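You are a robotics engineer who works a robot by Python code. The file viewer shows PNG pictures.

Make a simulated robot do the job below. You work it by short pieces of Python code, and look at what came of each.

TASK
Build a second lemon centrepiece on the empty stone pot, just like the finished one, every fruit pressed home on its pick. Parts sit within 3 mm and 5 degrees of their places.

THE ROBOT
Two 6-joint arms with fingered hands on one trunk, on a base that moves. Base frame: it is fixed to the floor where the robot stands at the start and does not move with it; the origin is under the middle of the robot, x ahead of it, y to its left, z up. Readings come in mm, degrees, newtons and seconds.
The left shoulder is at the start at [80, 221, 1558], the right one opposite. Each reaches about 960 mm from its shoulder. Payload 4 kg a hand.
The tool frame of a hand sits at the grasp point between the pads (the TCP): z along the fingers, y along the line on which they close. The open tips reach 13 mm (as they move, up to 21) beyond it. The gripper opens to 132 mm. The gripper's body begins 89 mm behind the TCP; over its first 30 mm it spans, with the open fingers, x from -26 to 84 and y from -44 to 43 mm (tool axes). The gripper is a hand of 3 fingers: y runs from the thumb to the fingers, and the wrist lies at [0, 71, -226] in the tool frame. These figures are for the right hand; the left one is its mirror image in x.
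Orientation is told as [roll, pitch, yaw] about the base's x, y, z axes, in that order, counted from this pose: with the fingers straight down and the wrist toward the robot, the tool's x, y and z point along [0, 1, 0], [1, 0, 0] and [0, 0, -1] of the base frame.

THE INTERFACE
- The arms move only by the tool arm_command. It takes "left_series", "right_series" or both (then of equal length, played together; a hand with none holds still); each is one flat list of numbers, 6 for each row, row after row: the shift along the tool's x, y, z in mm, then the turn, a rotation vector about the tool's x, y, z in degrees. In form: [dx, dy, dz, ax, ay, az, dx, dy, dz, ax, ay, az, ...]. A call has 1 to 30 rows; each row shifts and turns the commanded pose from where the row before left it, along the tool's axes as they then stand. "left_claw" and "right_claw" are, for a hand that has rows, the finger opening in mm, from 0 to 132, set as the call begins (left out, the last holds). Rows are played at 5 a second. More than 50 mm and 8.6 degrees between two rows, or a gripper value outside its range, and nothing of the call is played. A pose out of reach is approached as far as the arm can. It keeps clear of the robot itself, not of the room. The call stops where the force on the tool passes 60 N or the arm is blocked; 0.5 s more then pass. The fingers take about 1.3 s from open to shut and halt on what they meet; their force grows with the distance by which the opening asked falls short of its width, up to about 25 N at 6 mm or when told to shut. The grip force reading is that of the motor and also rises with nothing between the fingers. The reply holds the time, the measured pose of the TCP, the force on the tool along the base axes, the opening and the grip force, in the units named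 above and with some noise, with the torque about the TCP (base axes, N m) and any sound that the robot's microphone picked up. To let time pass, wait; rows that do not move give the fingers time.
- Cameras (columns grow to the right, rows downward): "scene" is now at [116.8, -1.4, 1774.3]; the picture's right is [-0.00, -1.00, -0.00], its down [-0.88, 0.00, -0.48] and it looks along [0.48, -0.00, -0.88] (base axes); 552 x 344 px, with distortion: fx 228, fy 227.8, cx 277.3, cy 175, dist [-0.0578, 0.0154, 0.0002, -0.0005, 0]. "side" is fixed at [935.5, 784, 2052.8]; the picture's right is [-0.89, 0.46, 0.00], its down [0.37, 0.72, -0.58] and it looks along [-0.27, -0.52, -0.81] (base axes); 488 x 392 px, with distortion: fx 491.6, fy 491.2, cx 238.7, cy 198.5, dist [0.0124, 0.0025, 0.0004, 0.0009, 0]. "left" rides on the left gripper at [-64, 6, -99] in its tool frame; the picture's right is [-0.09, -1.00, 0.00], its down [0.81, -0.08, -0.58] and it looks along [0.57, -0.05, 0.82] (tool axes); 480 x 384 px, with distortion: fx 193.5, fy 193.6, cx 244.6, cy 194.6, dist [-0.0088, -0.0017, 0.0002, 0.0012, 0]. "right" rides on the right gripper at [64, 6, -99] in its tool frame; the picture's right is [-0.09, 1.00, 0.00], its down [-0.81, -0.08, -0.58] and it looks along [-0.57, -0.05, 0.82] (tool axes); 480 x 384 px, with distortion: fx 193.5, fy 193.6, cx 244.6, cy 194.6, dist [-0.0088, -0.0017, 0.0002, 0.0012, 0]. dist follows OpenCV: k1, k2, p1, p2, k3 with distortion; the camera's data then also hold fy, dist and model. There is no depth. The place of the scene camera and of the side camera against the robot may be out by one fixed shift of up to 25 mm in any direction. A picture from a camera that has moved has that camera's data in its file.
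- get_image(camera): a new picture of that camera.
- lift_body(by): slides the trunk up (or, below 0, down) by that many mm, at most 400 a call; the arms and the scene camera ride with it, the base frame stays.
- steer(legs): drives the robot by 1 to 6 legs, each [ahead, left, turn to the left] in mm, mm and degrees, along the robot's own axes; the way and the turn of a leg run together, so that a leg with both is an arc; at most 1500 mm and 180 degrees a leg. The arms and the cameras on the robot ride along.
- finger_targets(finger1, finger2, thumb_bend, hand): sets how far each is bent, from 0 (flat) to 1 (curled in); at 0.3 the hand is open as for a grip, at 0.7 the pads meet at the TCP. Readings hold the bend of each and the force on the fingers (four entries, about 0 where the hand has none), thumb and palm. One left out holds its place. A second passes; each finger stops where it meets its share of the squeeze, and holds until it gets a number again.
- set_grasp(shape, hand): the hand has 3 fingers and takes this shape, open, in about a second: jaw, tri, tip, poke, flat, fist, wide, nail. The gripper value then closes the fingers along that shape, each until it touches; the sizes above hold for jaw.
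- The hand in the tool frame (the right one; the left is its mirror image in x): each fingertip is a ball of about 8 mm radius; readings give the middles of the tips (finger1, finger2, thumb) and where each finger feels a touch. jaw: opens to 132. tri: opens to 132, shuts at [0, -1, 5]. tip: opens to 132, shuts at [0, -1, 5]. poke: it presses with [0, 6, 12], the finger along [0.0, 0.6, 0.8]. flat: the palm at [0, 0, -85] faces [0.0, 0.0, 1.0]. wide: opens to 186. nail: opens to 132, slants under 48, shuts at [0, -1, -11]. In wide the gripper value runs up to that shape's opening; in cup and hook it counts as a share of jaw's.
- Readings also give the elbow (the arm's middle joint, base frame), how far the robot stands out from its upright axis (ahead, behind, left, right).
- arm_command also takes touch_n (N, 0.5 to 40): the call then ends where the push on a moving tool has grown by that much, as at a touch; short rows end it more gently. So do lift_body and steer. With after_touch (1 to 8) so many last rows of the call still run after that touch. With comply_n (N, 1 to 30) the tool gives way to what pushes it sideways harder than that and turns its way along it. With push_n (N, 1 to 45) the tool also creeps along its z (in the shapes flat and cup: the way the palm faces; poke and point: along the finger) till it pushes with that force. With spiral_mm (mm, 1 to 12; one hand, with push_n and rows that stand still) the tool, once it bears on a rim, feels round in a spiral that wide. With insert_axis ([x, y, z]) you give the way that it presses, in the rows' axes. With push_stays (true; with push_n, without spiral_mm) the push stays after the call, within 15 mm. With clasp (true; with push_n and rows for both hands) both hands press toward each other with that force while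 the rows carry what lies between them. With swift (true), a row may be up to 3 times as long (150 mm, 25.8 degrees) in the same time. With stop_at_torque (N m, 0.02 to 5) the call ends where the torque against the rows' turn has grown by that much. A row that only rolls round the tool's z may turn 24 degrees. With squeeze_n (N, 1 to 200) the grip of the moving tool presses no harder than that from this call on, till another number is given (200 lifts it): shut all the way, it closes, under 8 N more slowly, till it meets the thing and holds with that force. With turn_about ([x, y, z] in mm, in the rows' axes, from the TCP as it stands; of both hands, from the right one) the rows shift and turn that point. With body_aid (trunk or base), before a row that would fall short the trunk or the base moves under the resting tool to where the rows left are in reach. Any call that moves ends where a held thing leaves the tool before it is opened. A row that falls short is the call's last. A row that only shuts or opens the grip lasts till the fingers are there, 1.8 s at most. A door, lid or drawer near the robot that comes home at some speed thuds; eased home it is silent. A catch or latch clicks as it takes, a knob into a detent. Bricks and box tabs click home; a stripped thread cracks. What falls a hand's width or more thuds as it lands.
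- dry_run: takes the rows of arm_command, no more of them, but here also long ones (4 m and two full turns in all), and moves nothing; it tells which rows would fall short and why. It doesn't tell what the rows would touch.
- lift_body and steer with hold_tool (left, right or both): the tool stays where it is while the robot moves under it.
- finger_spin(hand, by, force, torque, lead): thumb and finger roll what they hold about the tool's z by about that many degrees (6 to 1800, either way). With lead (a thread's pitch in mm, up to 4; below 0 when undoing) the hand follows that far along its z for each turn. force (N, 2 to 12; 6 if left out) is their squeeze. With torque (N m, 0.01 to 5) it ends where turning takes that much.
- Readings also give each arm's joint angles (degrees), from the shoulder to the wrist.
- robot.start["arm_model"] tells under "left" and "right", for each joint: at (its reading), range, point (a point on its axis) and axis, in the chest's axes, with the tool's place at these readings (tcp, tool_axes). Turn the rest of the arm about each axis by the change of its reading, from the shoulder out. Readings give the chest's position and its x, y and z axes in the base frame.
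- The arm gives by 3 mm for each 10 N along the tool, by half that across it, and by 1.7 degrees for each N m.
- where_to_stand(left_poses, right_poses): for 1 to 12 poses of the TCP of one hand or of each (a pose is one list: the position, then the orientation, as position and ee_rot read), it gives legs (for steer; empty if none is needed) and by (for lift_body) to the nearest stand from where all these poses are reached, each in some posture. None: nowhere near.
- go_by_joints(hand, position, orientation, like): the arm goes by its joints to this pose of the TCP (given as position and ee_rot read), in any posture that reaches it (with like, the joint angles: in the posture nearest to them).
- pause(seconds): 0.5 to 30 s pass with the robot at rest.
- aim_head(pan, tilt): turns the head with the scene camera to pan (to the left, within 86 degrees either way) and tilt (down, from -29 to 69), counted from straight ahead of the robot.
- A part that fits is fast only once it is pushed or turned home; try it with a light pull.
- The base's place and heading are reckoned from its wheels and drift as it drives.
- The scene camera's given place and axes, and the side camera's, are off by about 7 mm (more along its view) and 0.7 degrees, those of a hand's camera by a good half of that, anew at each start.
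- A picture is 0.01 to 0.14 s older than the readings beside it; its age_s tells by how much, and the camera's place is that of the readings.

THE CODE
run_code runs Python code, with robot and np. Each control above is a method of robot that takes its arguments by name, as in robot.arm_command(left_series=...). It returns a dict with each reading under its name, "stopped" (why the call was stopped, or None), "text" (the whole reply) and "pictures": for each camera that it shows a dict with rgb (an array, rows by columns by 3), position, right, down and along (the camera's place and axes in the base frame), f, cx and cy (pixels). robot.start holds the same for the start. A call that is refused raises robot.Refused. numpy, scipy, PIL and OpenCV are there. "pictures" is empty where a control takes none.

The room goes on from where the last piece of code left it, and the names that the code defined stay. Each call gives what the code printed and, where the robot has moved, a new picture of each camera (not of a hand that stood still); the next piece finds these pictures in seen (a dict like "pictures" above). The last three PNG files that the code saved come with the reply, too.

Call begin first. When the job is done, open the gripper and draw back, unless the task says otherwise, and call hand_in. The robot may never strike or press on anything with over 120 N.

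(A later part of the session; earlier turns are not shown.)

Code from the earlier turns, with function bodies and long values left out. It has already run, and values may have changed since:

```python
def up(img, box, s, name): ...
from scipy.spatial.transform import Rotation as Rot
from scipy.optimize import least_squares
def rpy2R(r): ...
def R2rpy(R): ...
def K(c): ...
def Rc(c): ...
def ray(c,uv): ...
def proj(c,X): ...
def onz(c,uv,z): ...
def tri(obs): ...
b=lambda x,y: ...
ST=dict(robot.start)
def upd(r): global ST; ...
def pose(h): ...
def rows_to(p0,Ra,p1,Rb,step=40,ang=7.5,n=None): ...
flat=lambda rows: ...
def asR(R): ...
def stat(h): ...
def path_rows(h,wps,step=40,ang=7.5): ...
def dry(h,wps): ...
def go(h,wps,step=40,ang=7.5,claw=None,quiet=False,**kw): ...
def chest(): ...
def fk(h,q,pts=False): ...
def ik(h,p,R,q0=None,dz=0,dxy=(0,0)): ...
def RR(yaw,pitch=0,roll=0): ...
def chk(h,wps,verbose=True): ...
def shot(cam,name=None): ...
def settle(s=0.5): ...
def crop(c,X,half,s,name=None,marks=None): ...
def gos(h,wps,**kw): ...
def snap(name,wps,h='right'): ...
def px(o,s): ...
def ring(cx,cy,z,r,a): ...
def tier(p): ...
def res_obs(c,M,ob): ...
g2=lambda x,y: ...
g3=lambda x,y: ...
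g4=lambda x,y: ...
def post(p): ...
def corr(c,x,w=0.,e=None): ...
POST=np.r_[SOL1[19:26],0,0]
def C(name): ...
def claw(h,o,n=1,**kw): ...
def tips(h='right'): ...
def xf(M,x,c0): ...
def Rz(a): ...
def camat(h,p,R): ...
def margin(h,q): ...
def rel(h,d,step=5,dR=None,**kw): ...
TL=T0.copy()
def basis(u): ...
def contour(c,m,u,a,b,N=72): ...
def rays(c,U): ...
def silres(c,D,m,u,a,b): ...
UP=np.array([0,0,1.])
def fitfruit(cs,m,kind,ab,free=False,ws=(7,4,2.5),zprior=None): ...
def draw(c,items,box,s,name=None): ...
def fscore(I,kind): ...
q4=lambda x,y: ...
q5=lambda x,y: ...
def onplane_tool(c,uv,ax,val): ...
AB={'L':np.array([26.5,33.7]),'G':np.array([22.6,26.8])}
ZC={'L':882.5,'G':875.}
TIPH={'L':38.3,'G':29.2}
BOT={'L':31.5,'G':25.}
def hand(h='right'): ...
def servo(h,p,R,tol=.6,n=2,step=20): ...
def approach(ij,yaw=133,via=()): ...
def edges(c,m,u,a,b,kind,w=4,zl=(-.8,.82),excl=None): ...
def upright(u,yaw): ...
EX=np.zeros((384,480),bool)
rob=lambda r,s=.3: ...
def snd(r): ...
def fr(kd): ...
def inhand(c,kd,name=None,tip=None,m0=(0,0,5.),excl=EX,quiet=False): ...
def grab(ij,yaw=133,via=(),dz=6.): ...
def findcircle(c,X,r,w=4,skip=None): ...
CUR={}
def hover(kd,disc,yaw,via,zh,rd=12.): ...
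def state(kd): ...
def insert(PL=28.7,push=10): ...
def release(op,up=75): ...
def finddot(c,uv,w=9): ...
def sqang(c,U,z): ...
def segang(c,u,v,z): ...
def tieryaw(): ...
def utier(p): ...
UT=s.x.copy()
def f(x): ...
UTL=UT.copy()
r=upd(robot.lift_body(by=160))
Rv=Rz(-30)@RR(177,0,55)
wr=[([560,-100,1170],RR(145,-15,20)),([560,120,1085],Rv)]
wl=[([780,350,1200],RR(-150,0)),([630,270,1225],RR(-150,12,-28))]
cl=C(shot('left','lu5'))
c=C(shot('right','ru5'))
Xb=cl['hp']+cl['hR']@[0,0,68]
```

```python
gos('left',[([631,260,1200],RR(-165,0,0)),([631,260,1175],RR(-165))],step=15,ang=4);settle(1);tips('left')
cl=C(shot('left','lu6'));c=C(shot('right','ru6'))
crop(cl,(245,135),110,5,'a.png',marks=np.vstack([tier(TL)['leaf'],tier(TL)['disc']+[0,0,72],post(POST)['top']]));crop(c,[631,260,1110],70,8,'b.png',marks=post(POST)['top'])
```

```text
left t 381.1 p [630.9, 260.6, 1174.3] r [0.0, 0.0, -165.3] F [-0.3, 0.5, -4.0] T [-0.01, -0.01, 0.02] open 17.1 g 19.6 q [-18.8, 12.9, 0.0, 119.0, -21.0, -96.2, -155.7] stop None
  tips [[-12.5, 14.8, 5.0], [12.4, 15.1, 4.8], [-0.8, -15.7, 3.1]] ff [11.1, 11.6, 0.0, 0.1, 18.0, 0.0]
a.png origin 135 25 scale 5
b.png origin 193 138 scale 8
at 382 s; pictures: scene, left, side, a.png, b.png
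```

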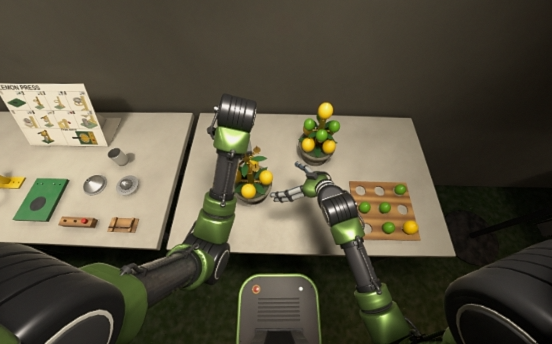

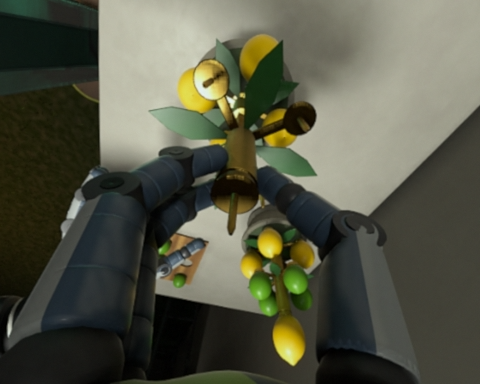

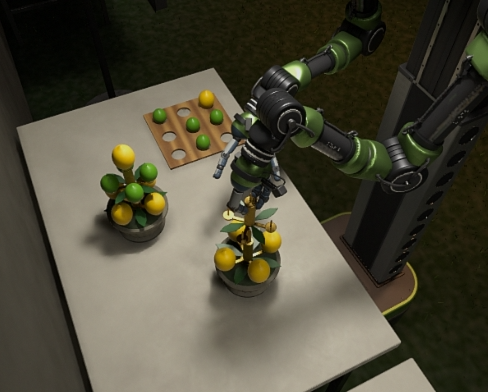

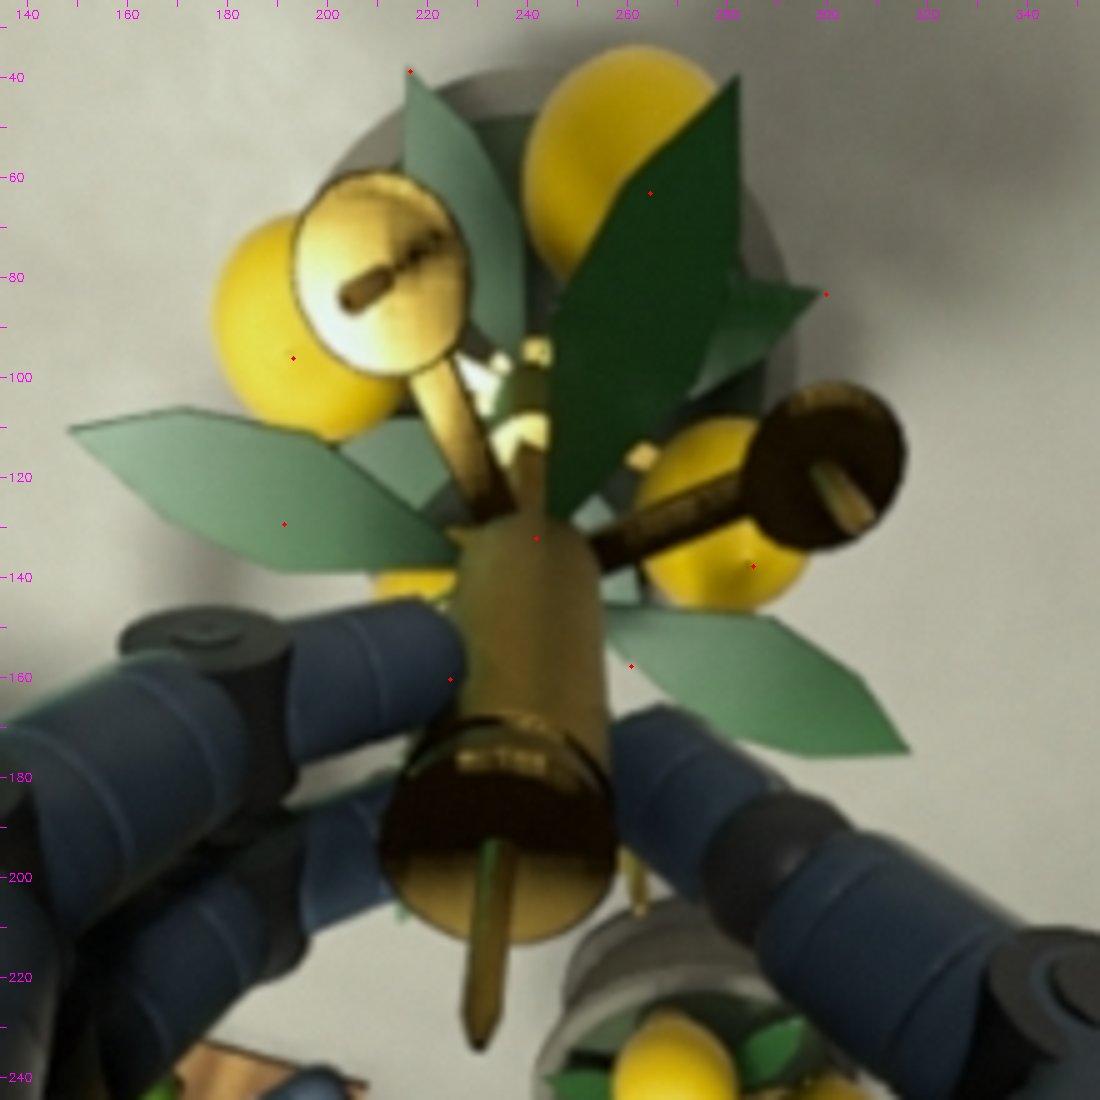

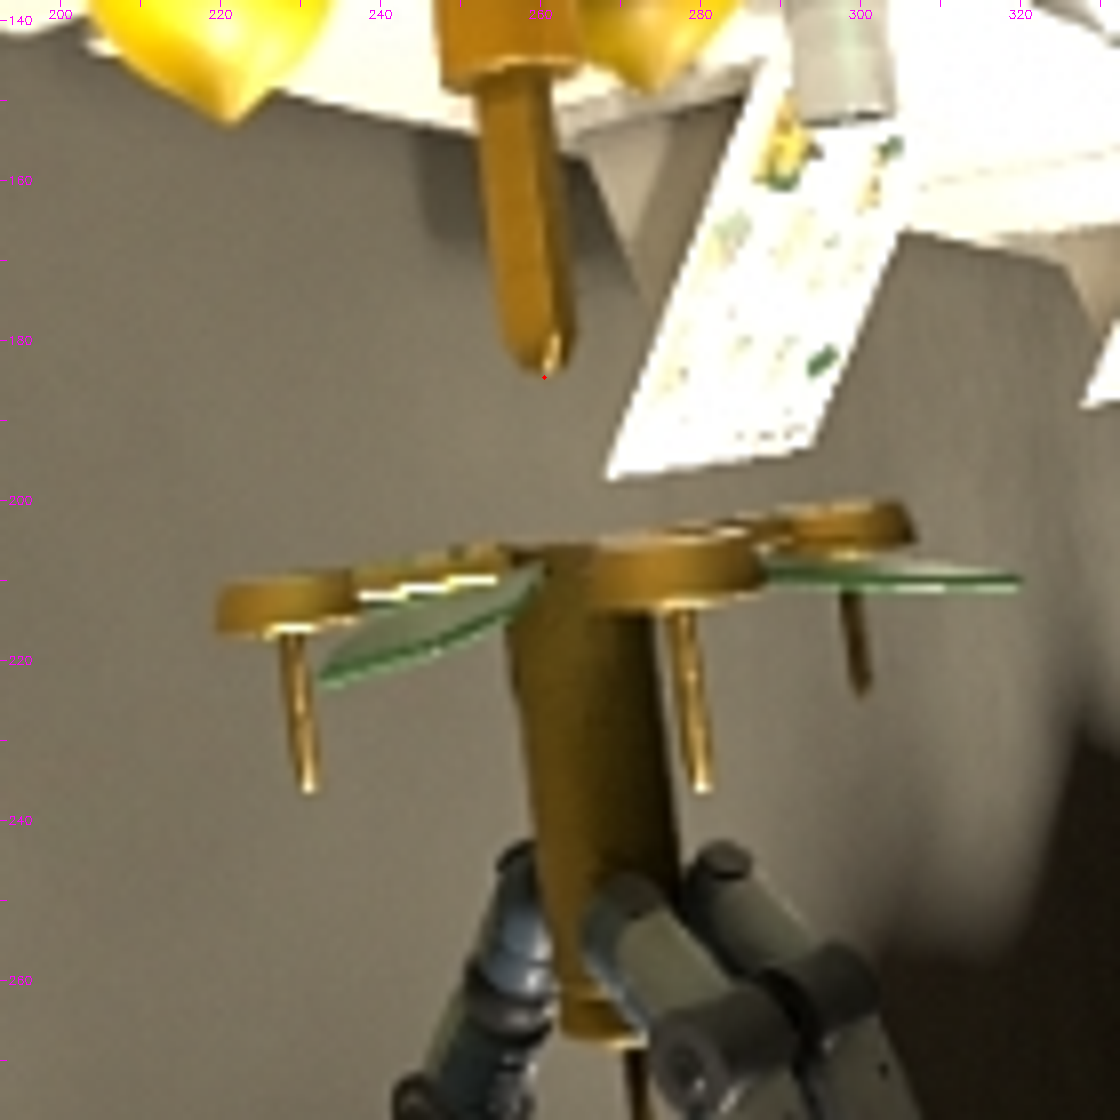

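```python
y1=px((135,25),5);y2=px((193,138),8)
obL=dict(leaf=[y1(739,71),y1(66,431),y1(913,752)],disc=[y1(383,279),y1(822,468)],tip=[y1(349,301),y1(858,527),y1(641,914)],top=[y1(496,843)],ttip=[y1(479,1051)])
obR=dict(leaf=[y2(317,686),y2(1025,582)],tip=[y2(309,795),y2(703,795),y2(862,699)])
U0=UT.copy();U0[:3]=631.4,259.8,42;dz=1175-919
for i in(3,5,6,7,9):U0[i]+=dz
cl=C('lu6');cr=C('ru6');c0=np.array([631.4,259.8,U0[7]-7.3])
for use in(0,1):
    s=least_squares(lambda x:np.r_[res_obs(cl,xf(utier(U0),x,c0),obL),np.array(res_obs(cr,xf(utier(U0),x,c0),obR))*use*.6],np.zeros(6));print(s.x,s.fun.std(),np.round(res_obs(cr,xf(utier(U0),s.x,c0),obR),1))
Rt=Rot.from_rotvec(np.radians(s.x[3:6])).as_matrix();bot=c0+s.x[:3]
HB=cl['hR'].T@(bot-cl['hp']);HR=cl['hR'].T@Rt;print(bot,HB)
print('lower tier seen by left',onz(cl,y1(408,72),TL[3])-tier(TL)['leaf'][1],onz(cl,y1(822,291),TL[3])-tier(TL)['leaf'][0])
Rw=HR.T;tgt=np.array([631.2,260.0,1078+10]);print(R2rpy(Rw))
c=servo('left',tgt-Rw@HB,Rw,tol=.5,n=3,step=10);print('bottom',c['hp']+c['hR']@HB,np.degrees(Rot.from_matrix(c['hR']@HR).as_rotvec()))
cr=C(shot('right','ru7'));crop(cr,[631,260,1090],50,10,'b.png',marks=np.array([post(POST)['top'][0],c['hp']+c['hR']@HB]))
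```

```text
[-1.78  2.29  1.11  1.14 -1.21  1.77] 0.5897822067994324 [1.9 1.5 0.7 2.1 1.1 0.1 1.1 0.4 1.2 1.4]
[-1.59  2.3   0.53  1.44 -1.27  1.87] 0.6798485131598712 [ 1.6  0.6  0.4  1.6  0.9 -0.5  0.8 -0.3  1.1  1.2]
[ 629.81  262.1  1107.86] [-1.82  0.17 66.69]
lower tier seen by left [-0.6  -0.27  0.  ] [-1.61  0.22  0.  ]
[   1.13   -1.49 -167.19]
bottom [ 629.93  260.81 1088.29] [ 0.43  0.42 -0.02]
b.png origin 212 143 scale 10
at 386 s; pictures: scene, left, side, b.png
```

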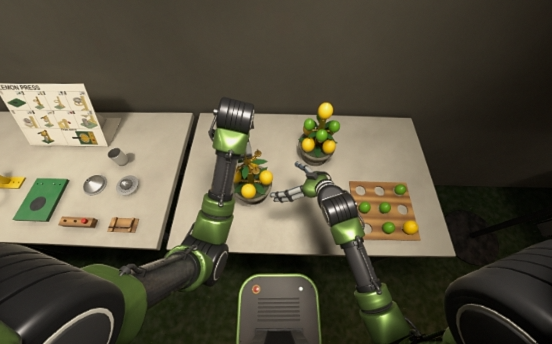

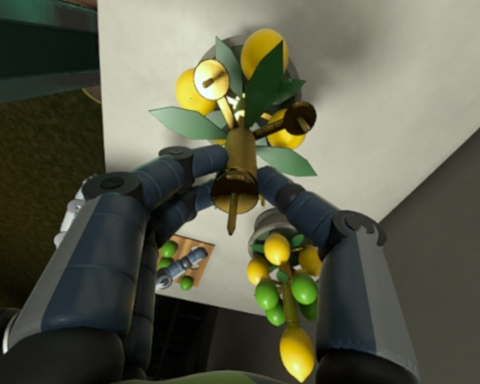

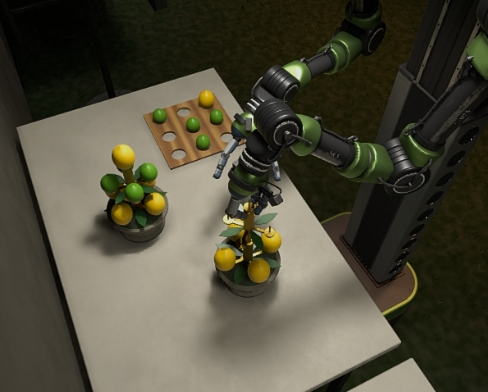

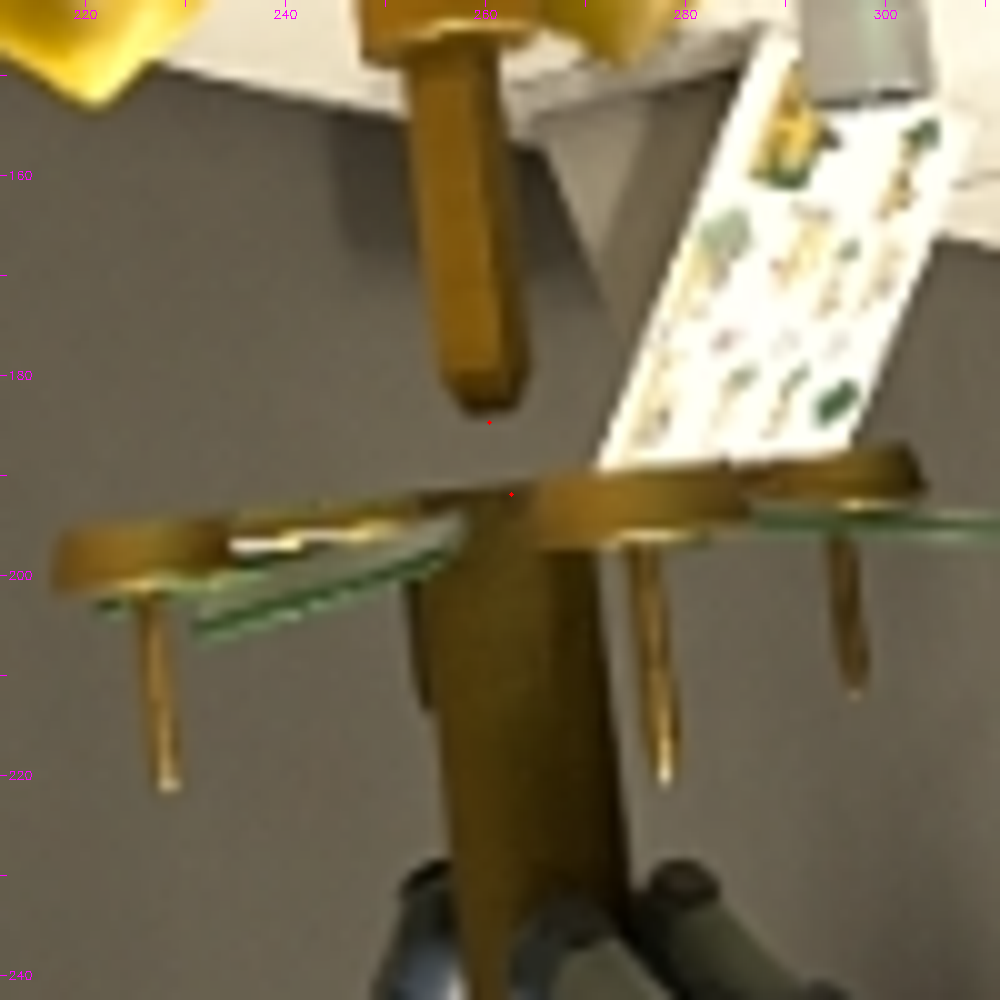

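```python
r=rel('left',[0.3,-0.3,-28],step=2,touch_n=4);snd(r);c=C(shot('left'));b_=c['hp']+c['hR']@HB;print(b_)
if not r['stopped']:
    r=rel('left',[0,0,-(b_[2]-1027.3)-3],step=2,touch_n=6);snd(r);c=C(shot('left'));print(c['hp']+c['hR']@HB)
cr=C(shot('right','ru8'));crop(cr,[631,260,1040],70,7,'b.png');tips('left')
```

```text
left t 389.2 p [633.2, 260.9, 1126.7] r [0.7, -1.7, -167.2] F [0.8, 1.0, -3.0] T [0.02, -0.03, -0.02] open 16.4 g 20.1 q [-17.6, 9.9, 0.0, 114.1, -17.9, -89.5, -154.8] stop None
[ 630.    260.9  1060.09]
left t 392.4 p [631.7, 259.6, 1105.3] r [0.6, -1.9, -167.2] F [-2.5, -0.4, -3.8] T [-0.01, 0.01, -0.05] open 16.5 g 19.9 q [-17.5, 8.6, 0.0, 112.1, -17.8, -86.4, -153.9] stop stopped in row 13 (left hand): the force on the tool changed by as much as was asked; the commanded pose now lies on the row's line, as far along as the tool got
[ 629.03  260.88 1038.62]
b.png origin 188 88 scale 7
  tips [[-11.9, 14.5, 4.3], [11.7, 14.6, 5.7], [0.7, -17.4, 3.7]] ff [12.8, 11.7, 0.0, 0.0, 17.5, 0.1]
at 392 s; pictures: scene, left, side, b.png
```

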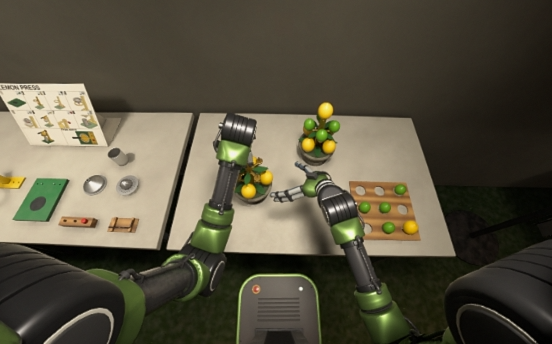

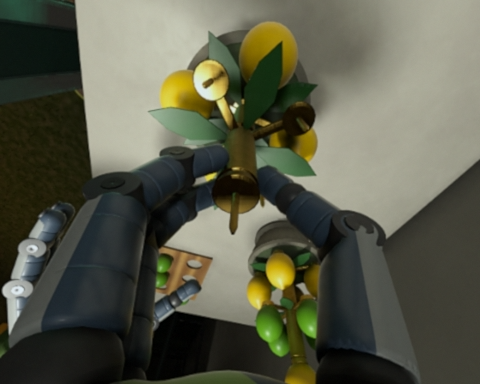

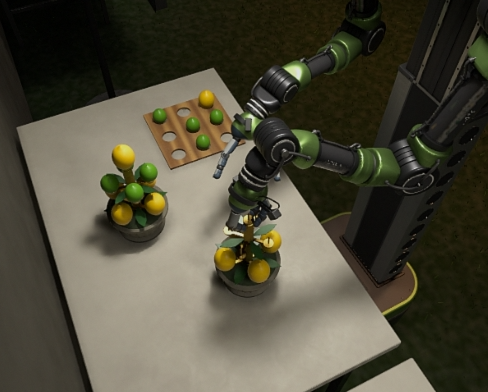

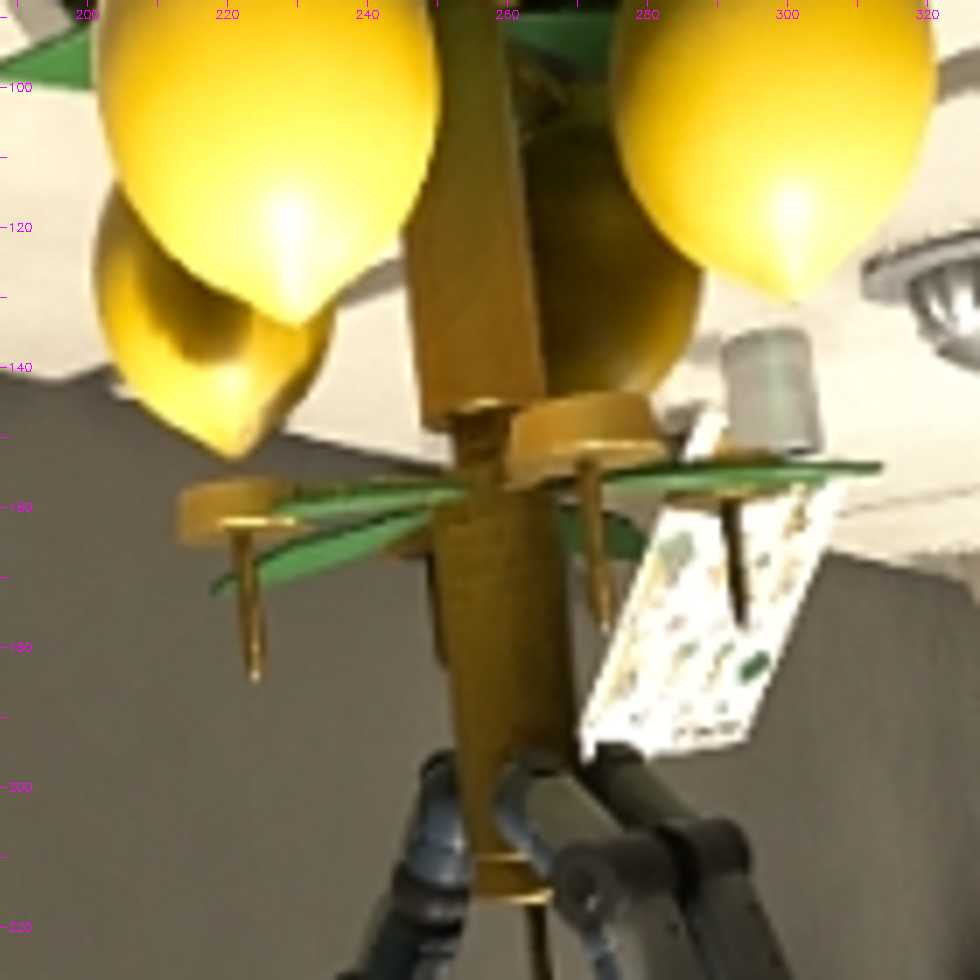

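```python
r=rel('left',[-0.8,0,0],quiet=True);settle();print(ST['left_mean force'],ST['left_ft_torque'])
r=rel('left',[0,0,-14],step=1,touch_n=7,comply_n=2);snd(r);settle();print(ST['left_mean force']);c=C(shot('left'));print(c['hp']+c['hR']@HB)
cr=C(shot('right','ru8'));crop(cr,[631,260,1040],70,7,'b.png');tips('left')
```

```text
[-1.68, -0.63, -4.15] [-0.02, 0.0, 0.02]
left t 396.4 p [632.5, 260.0, 1094.4] r [0.6, -1.8, -167.2] F [-2.0, 0.2, 2.9] T [0.0, 0.03, -0.03] open 16.9 g 19.9 q [-17.6, 7.9, 0.0, 110.8, -17.9, -84.4, -153.2] stop None
[-0.89, 0.39, 3.06]
[ 630.06  260.61 1027.47]
b.png origin 187 87 scale 7
  tips [[-11.8, 15.0, 5.0], [11.7, 14.6, 5.7], [0.0, -16.0, 3.0]] ff [14.2, 13.9, 0.1, 0.0, 19.8, 0.0]
at 397 s; pictures: scene, left, side, b.png
```

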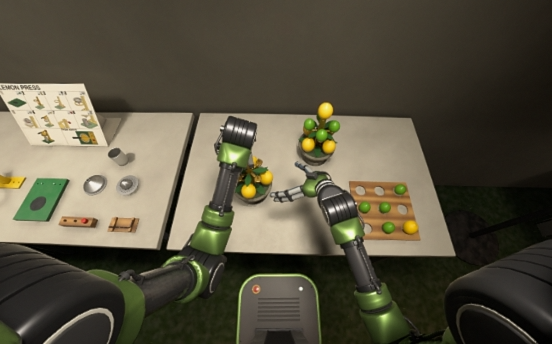

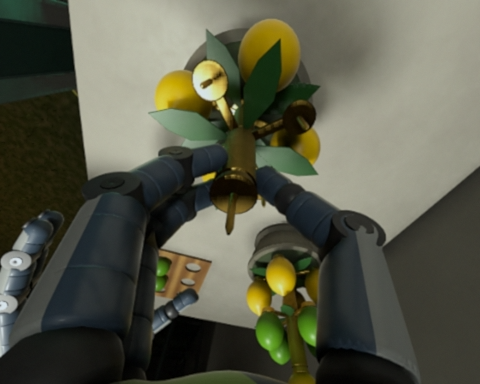

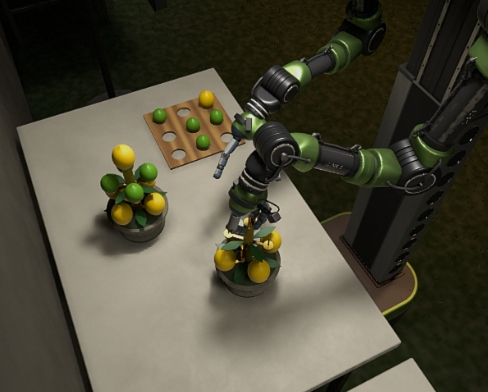

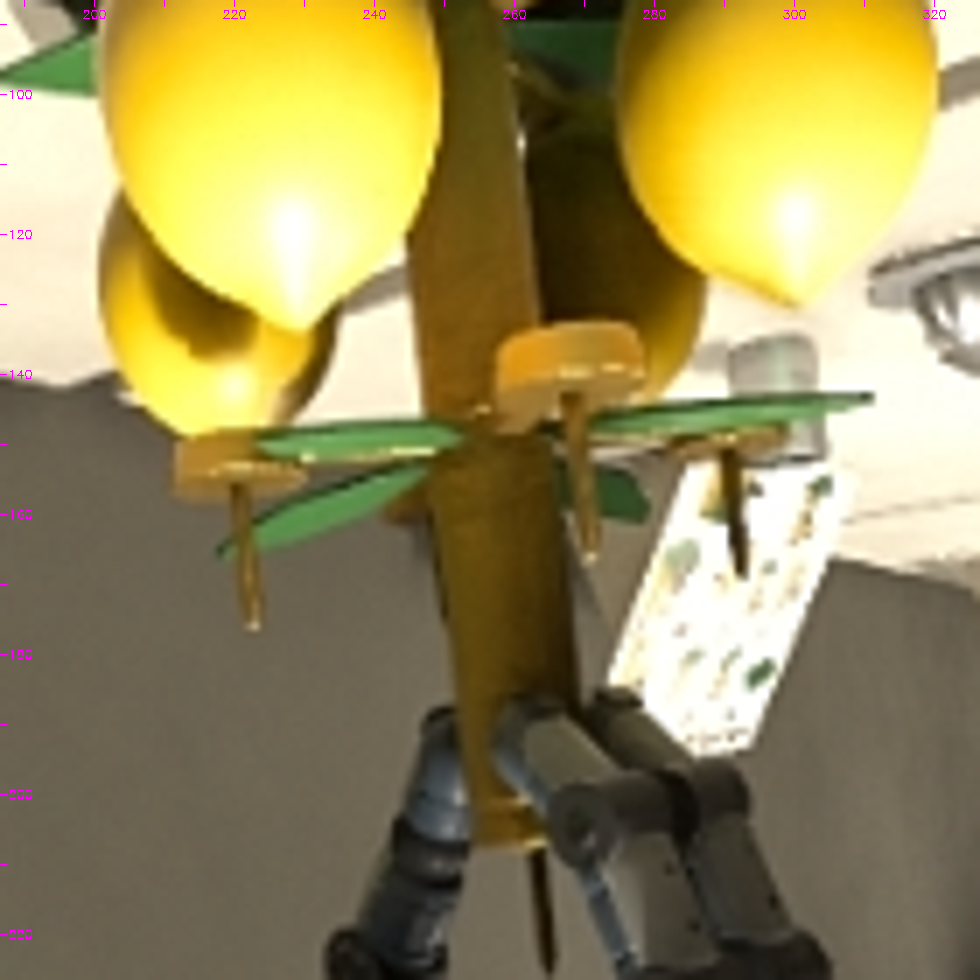

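```python
rel('left',[0,0,1.5],quiet=True);claw('left',56,3);rel('left',[0,0,30],step=6,touch_n=3,quiet=True);rel('left',[0,0,55],step=15)
gos('left',[([620,400,1200],RR(-150,-5,-10)),([590,500,1180],RR(-130,-10,-40)),([570,500,1130],RR(-122,-10,-65))],claw=132)
UP2=UT.copy();UP2[:3]=631.2,259.8,42
for i in(3,5,6,7,9):UP2[i]=UT[i]+(1027.3-(UT[7]-7.3))
print(UP2)
c=snap('w1',[([570,130,1170],Rz(-15)@RR(177,0,30)),([635,262,1190],RR(175))]);stat('right')
crop(C('w1'),[631,260,1050],90,6,'a.png',marks=np.vstack(list(utier(UP2).values())))
```

```text
left t 402.3 p [633.6, 261.8, 1176.6] r [0.6, -1.8, -167.2] F [0.3, -0.2, -0.1] T [-0.01, -0.01, 0.02] open 55.2 g 0.0 q [-17.3, 14.1, 0.0, 118.2, -17.8, -97.3, -157.5] stop None
left t 406.2 p [570.5, 498.4, 1129.9] r [52.5, -47.0, -139.7] F [0.5, 0.3, -0.5] T [0.0, 0.01, 0.03] open 131.0 g 0.1 q [43.4, 9.2, 0.0, 101.2, 38.8, -102.4, -134.4] stop None
[ 631.2   259.8    42.   1040.64   73.43 1109.45 1136.45 1034.6    50.16 1062.24]
right t 409.3 p [636.1, 264.7, 1193.3] r [0.0, 0.1, 174.9] F [0.3, -0.8, 0.5] T [-0.02, 0.02, -0.01] open 131.8 g 0.1 q [-41.7, 28.6, 0.0, 98.0, -28.2, -95.7, -144.0] stop None
a.png origin 160 27 scale 6
at 409 s; pictures: scene, right, left, side, a.png
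```

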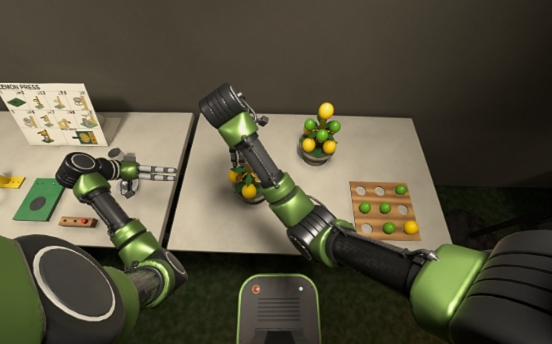

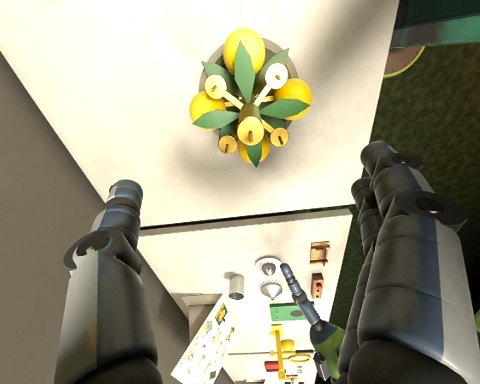

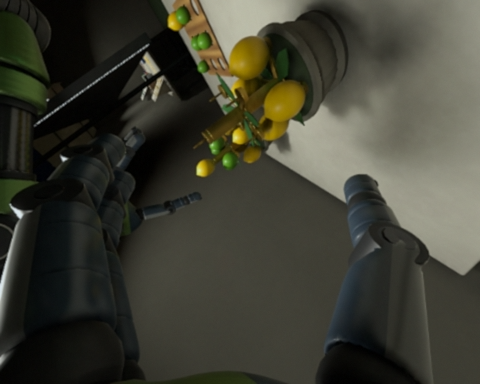

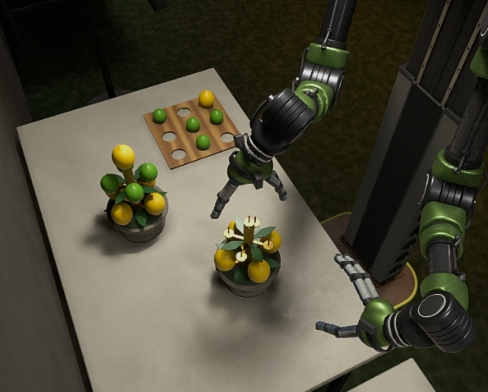

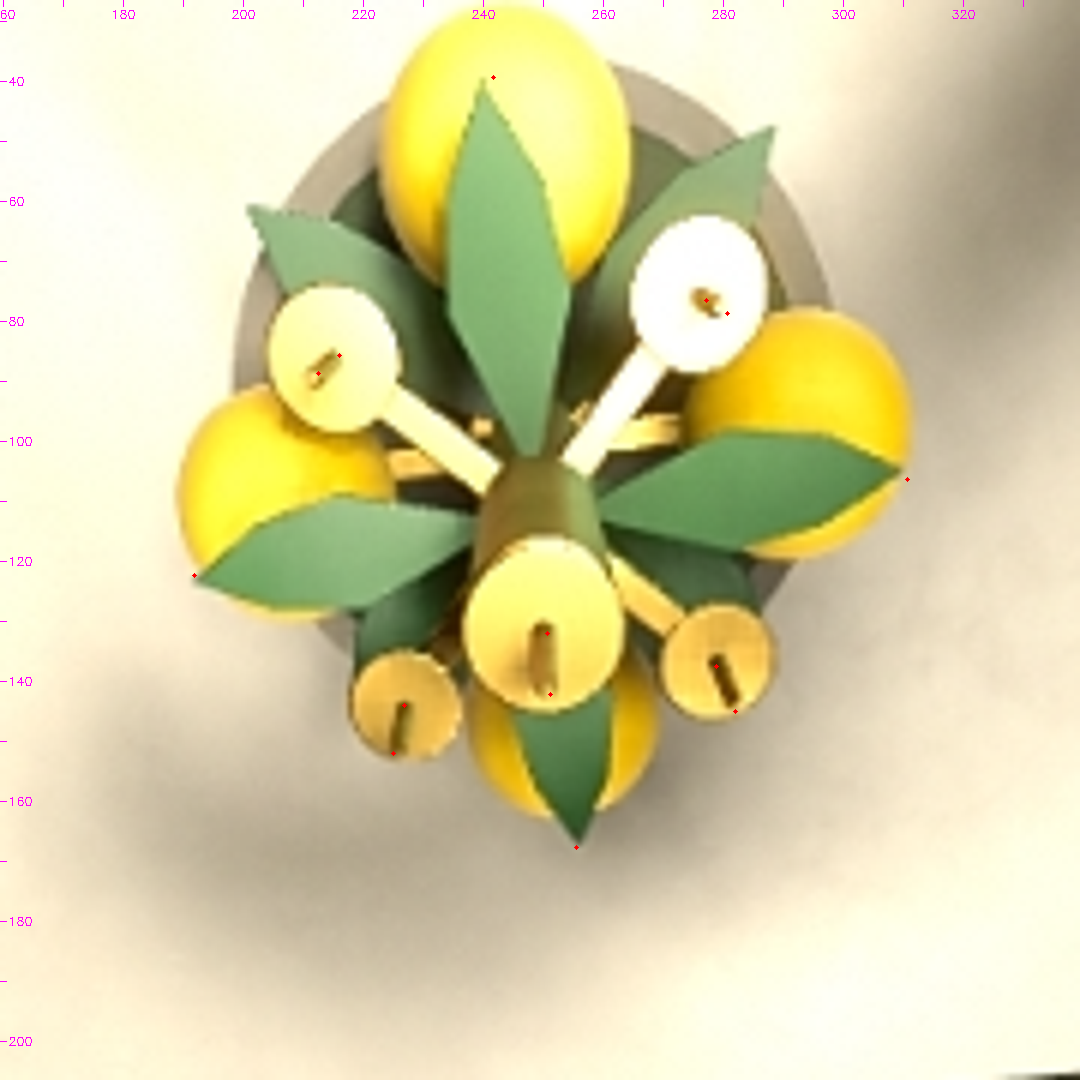

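```python
UP2[0:3]=631.7,259.6,42.8;ZC['G']=876.5;BOT['L']=32.5;BOT['G']=25.3
gos('right',[([570,80,1170],RR(155,-5)),([545,-120,1060],RR(135,0))],claw=66,quiet=True)
m=approach((1,0),yaw=130)
c=C('pre');crop(c,(245,185),50,10,'b.png')
```

```text
fruit [ 539.32 -211.43  876.5    22.6    26.8 ] [72] 0.32 shift [-0.29 -0.78  0.  ]
right t 419.2 p [539.6, -210.6, 882.6] r [0.0, -0.1, 130.0] F [-0.3, -0.3, 0.7] T [0.01, -0.03, 0.01] open 65.6 g 0.1 q [15.5, -7.6, 0.0, 92.0, -27.1, -53.0, -135.1] stop None
fruit in hand frame [-0.85 -0.07  7.76] [72] 0.17
b.png origin 195 135 scale 10
at 419 s; pictures: scene, right, side, a.png, b.png
```

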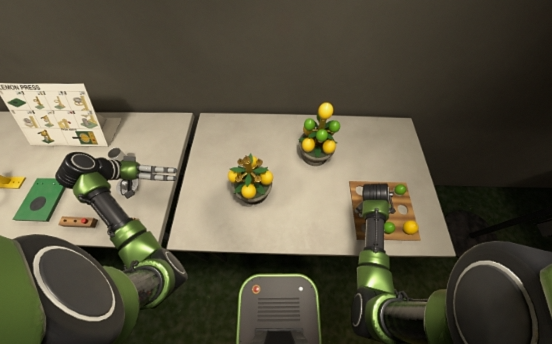

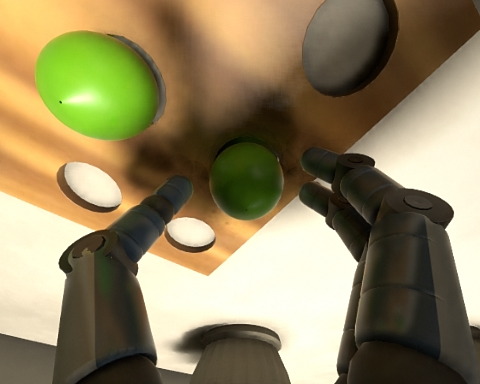

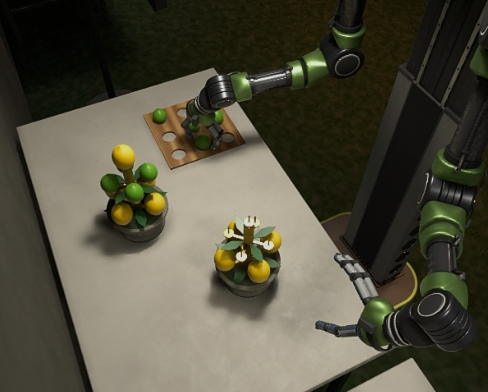

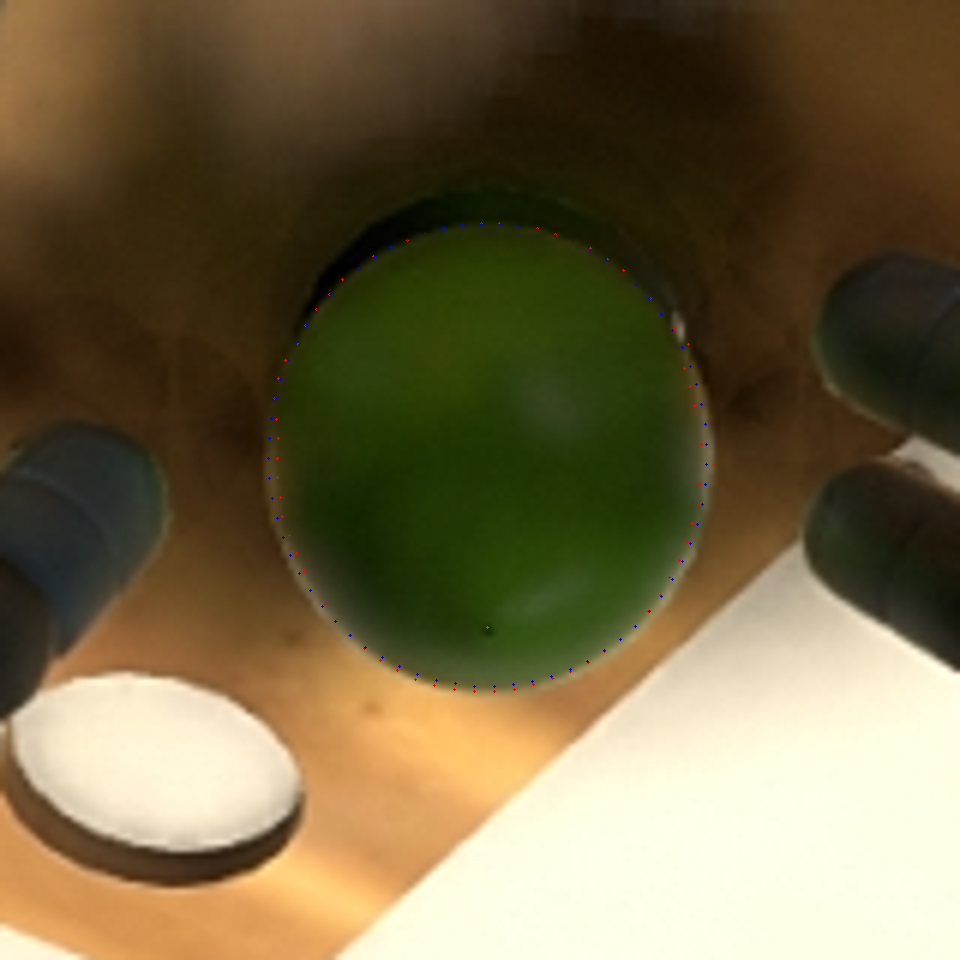

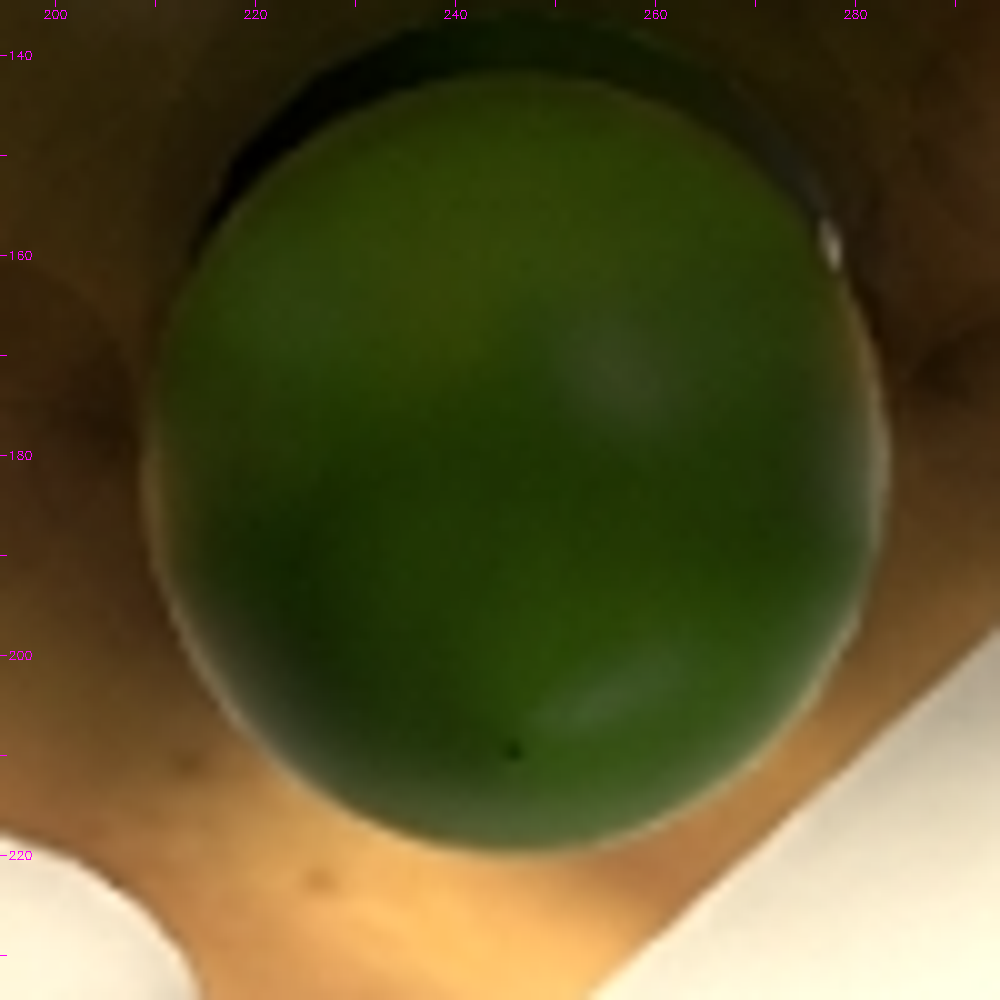

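```python
p5=px((195,135),10);E=np.array([p5(141,470),p5(891,460),p5(520,68),p5(510,857),p5(250,745),p5(780,740),p5(250,180)]);D=rays(c,E);tp=p5(513,750)
s=least_squares(lambda y:np.r_[silres(c,D,y[:3],UP,23.,y[3]),(proj(c,y[:3]+UP*y[4])[0]-tp)*1.5,(y[3]-27)*.3],np.r_[m,27,29]);print(s.x,c['hR'].T@(s.x[:3]-c['hp']),s.fun.round(2))
AB['G']=np.array([23.,s.x[3]]);TIPH['G']=s.x[4]
rel('right',[0,0,-1],quiet=True)
claw('right',0,3,squeeze_n=6);claw('right',0,5,squeeze_n=18)
rel('right',[0,0,20],step=5,quiet=True);rel('right',[0,0,80],step=25,quiet=True);stat('right');tips()
EX[150:210,262:]=1;EX[166:206,:228]=1
DU=utier(UP2)['disc'];print(DU)
hover('G',DU[3],200,[([560,-80,1100],RR(145)),([610,120,1150],RR(175)),([DU[3,0],DU[3,1]-25,1150],RR(200))],1135,rd=12.6)
```

```text
[ 540.45 -210.69  875.96   27.     28.85] [-0.5  -0.02  6.69] [-0.15  0.1  -0.03 -0.01  0.06 -0.02  0.06  0.05 -0.    0.  ]
right t 425.2 p [540.5, -211.4, 980.6] r [0.0, 0.0, 130.0] F [-0.2, -0.8, -0.6] T [0.02, 0.01, 0.0] open 36.8 g 17.6 q [15.5, -8.7, 0.0, 109.5, -23.1, -67.9, -143.1] stop None
  tips [[11.7, 25.8, 4.8], [-11.9, 26.3, 5.0], [0.1, -25.7, 2.6]] ff [8.5, 8.1, 0.0, 0.0, 16.7, 0.0]
[[ 668.5   293.68 1034.6 ]
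 [ 597.62  296.4  1034.6 ]
 [ 594.9   225.52 1034.6 ]
 [ 665.78  222.8  1034.6 ]]
right t 431.0 p [664.4, 226.8, 1133.5] r [0.1, -0.2, -160.0] F [-0.1, 0.2, -0.8] T [-0.01, -0.01, -0.01] open 37.0 g 17.5 q [-33.1, 22.6, 0.0, 96.7, -8.5, -80.3, -168.6] stop None
in hand: centre [-0.56  0.87  5.94] tilt deg [-0.9   0.63] sq 0.935 hole [-0.16  0.59 31.24] n 41 res 0.08 dot [248.23 211.12] 0.096
disc [ 664.79  224.21 1034.6 ] r 12.68 res 0.21 shift [-0.99  1.41  0.  ]
at 431 s; pictures: scene, right, side, b.png, a.png
```

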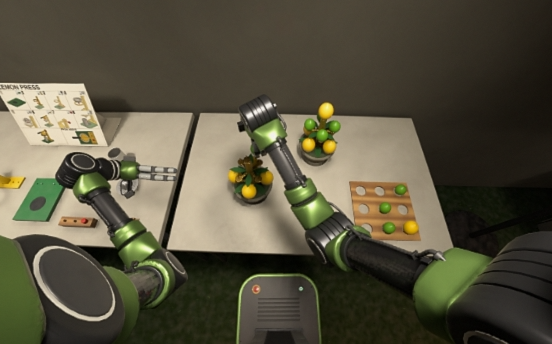

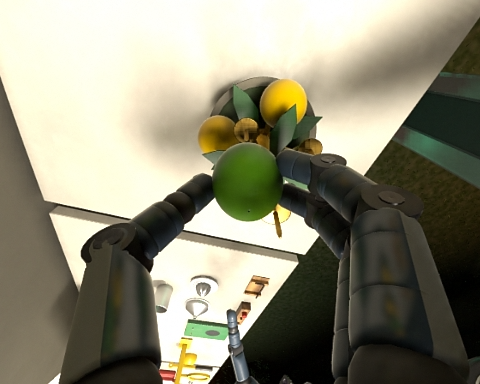

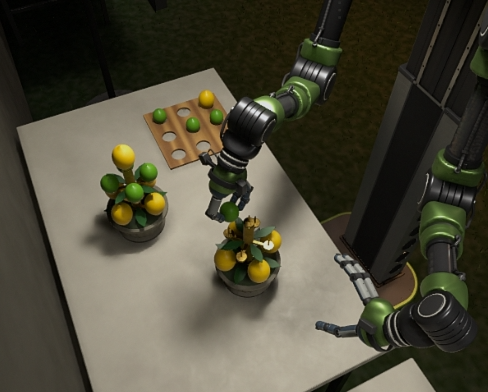

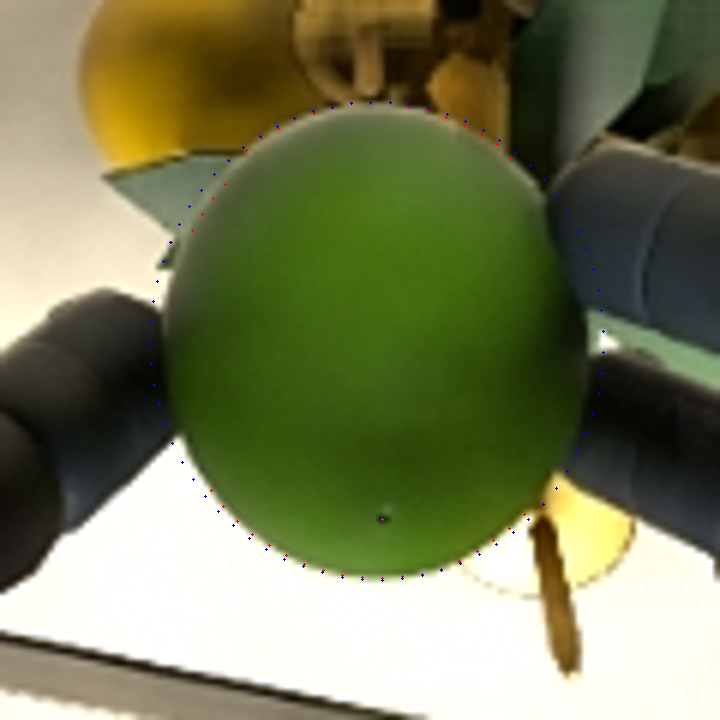

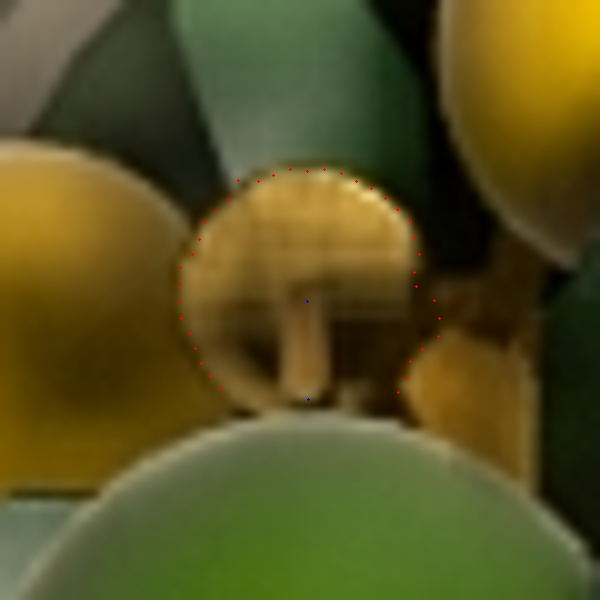

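```python
CUR['yaw']=197;CUR['X']=CUR['X']+[0.4,-0.2,0]
ok=insert(PL=27.8);print(ok);tips()
cl=C(shot('left','lk'));crop(cl,[640,250,1060],60,7,'a.png')
```

```text
hole - tip [ 0.84 -0.01  9.21]
   centre [ 665.04  222.87 1077.17] tilt [ 0.7  -0.24] inhand [-0.63  0.39  5.82] [-0.5  -0.05] F [1.3, -1.0, -0.1]
  SOUND heard snap
   centre [ 665.18  224.27 1058.63] tilt [0.34 0.4 ] inhand [-0.78  0.29  5.76] [-1.23  0.11] F [0.1, -0.8, 2.0]
push [0.78, -1.57, 7.86] None
   centre [ 665.56  223.43 1058.53] tilt [0.43 0.29] inhand [-0.78  0.16  5.3 ] [-1.16 -0.18] F [0.3, -2.3, 9.3]
centre over disc [ 0.37 -0.57 23.93]
True
  tips [[12.2, 25.4, 4.6], [-12.6, 25.3, 3.5], [0.1, -25.7, 2.6]] ff [9.7, 8.8, 0.0, 0.1, 17.7, 0.1]
a.png origin 169 66 scale 7
at 446 s; pictures: scene, right, side, a.png
```

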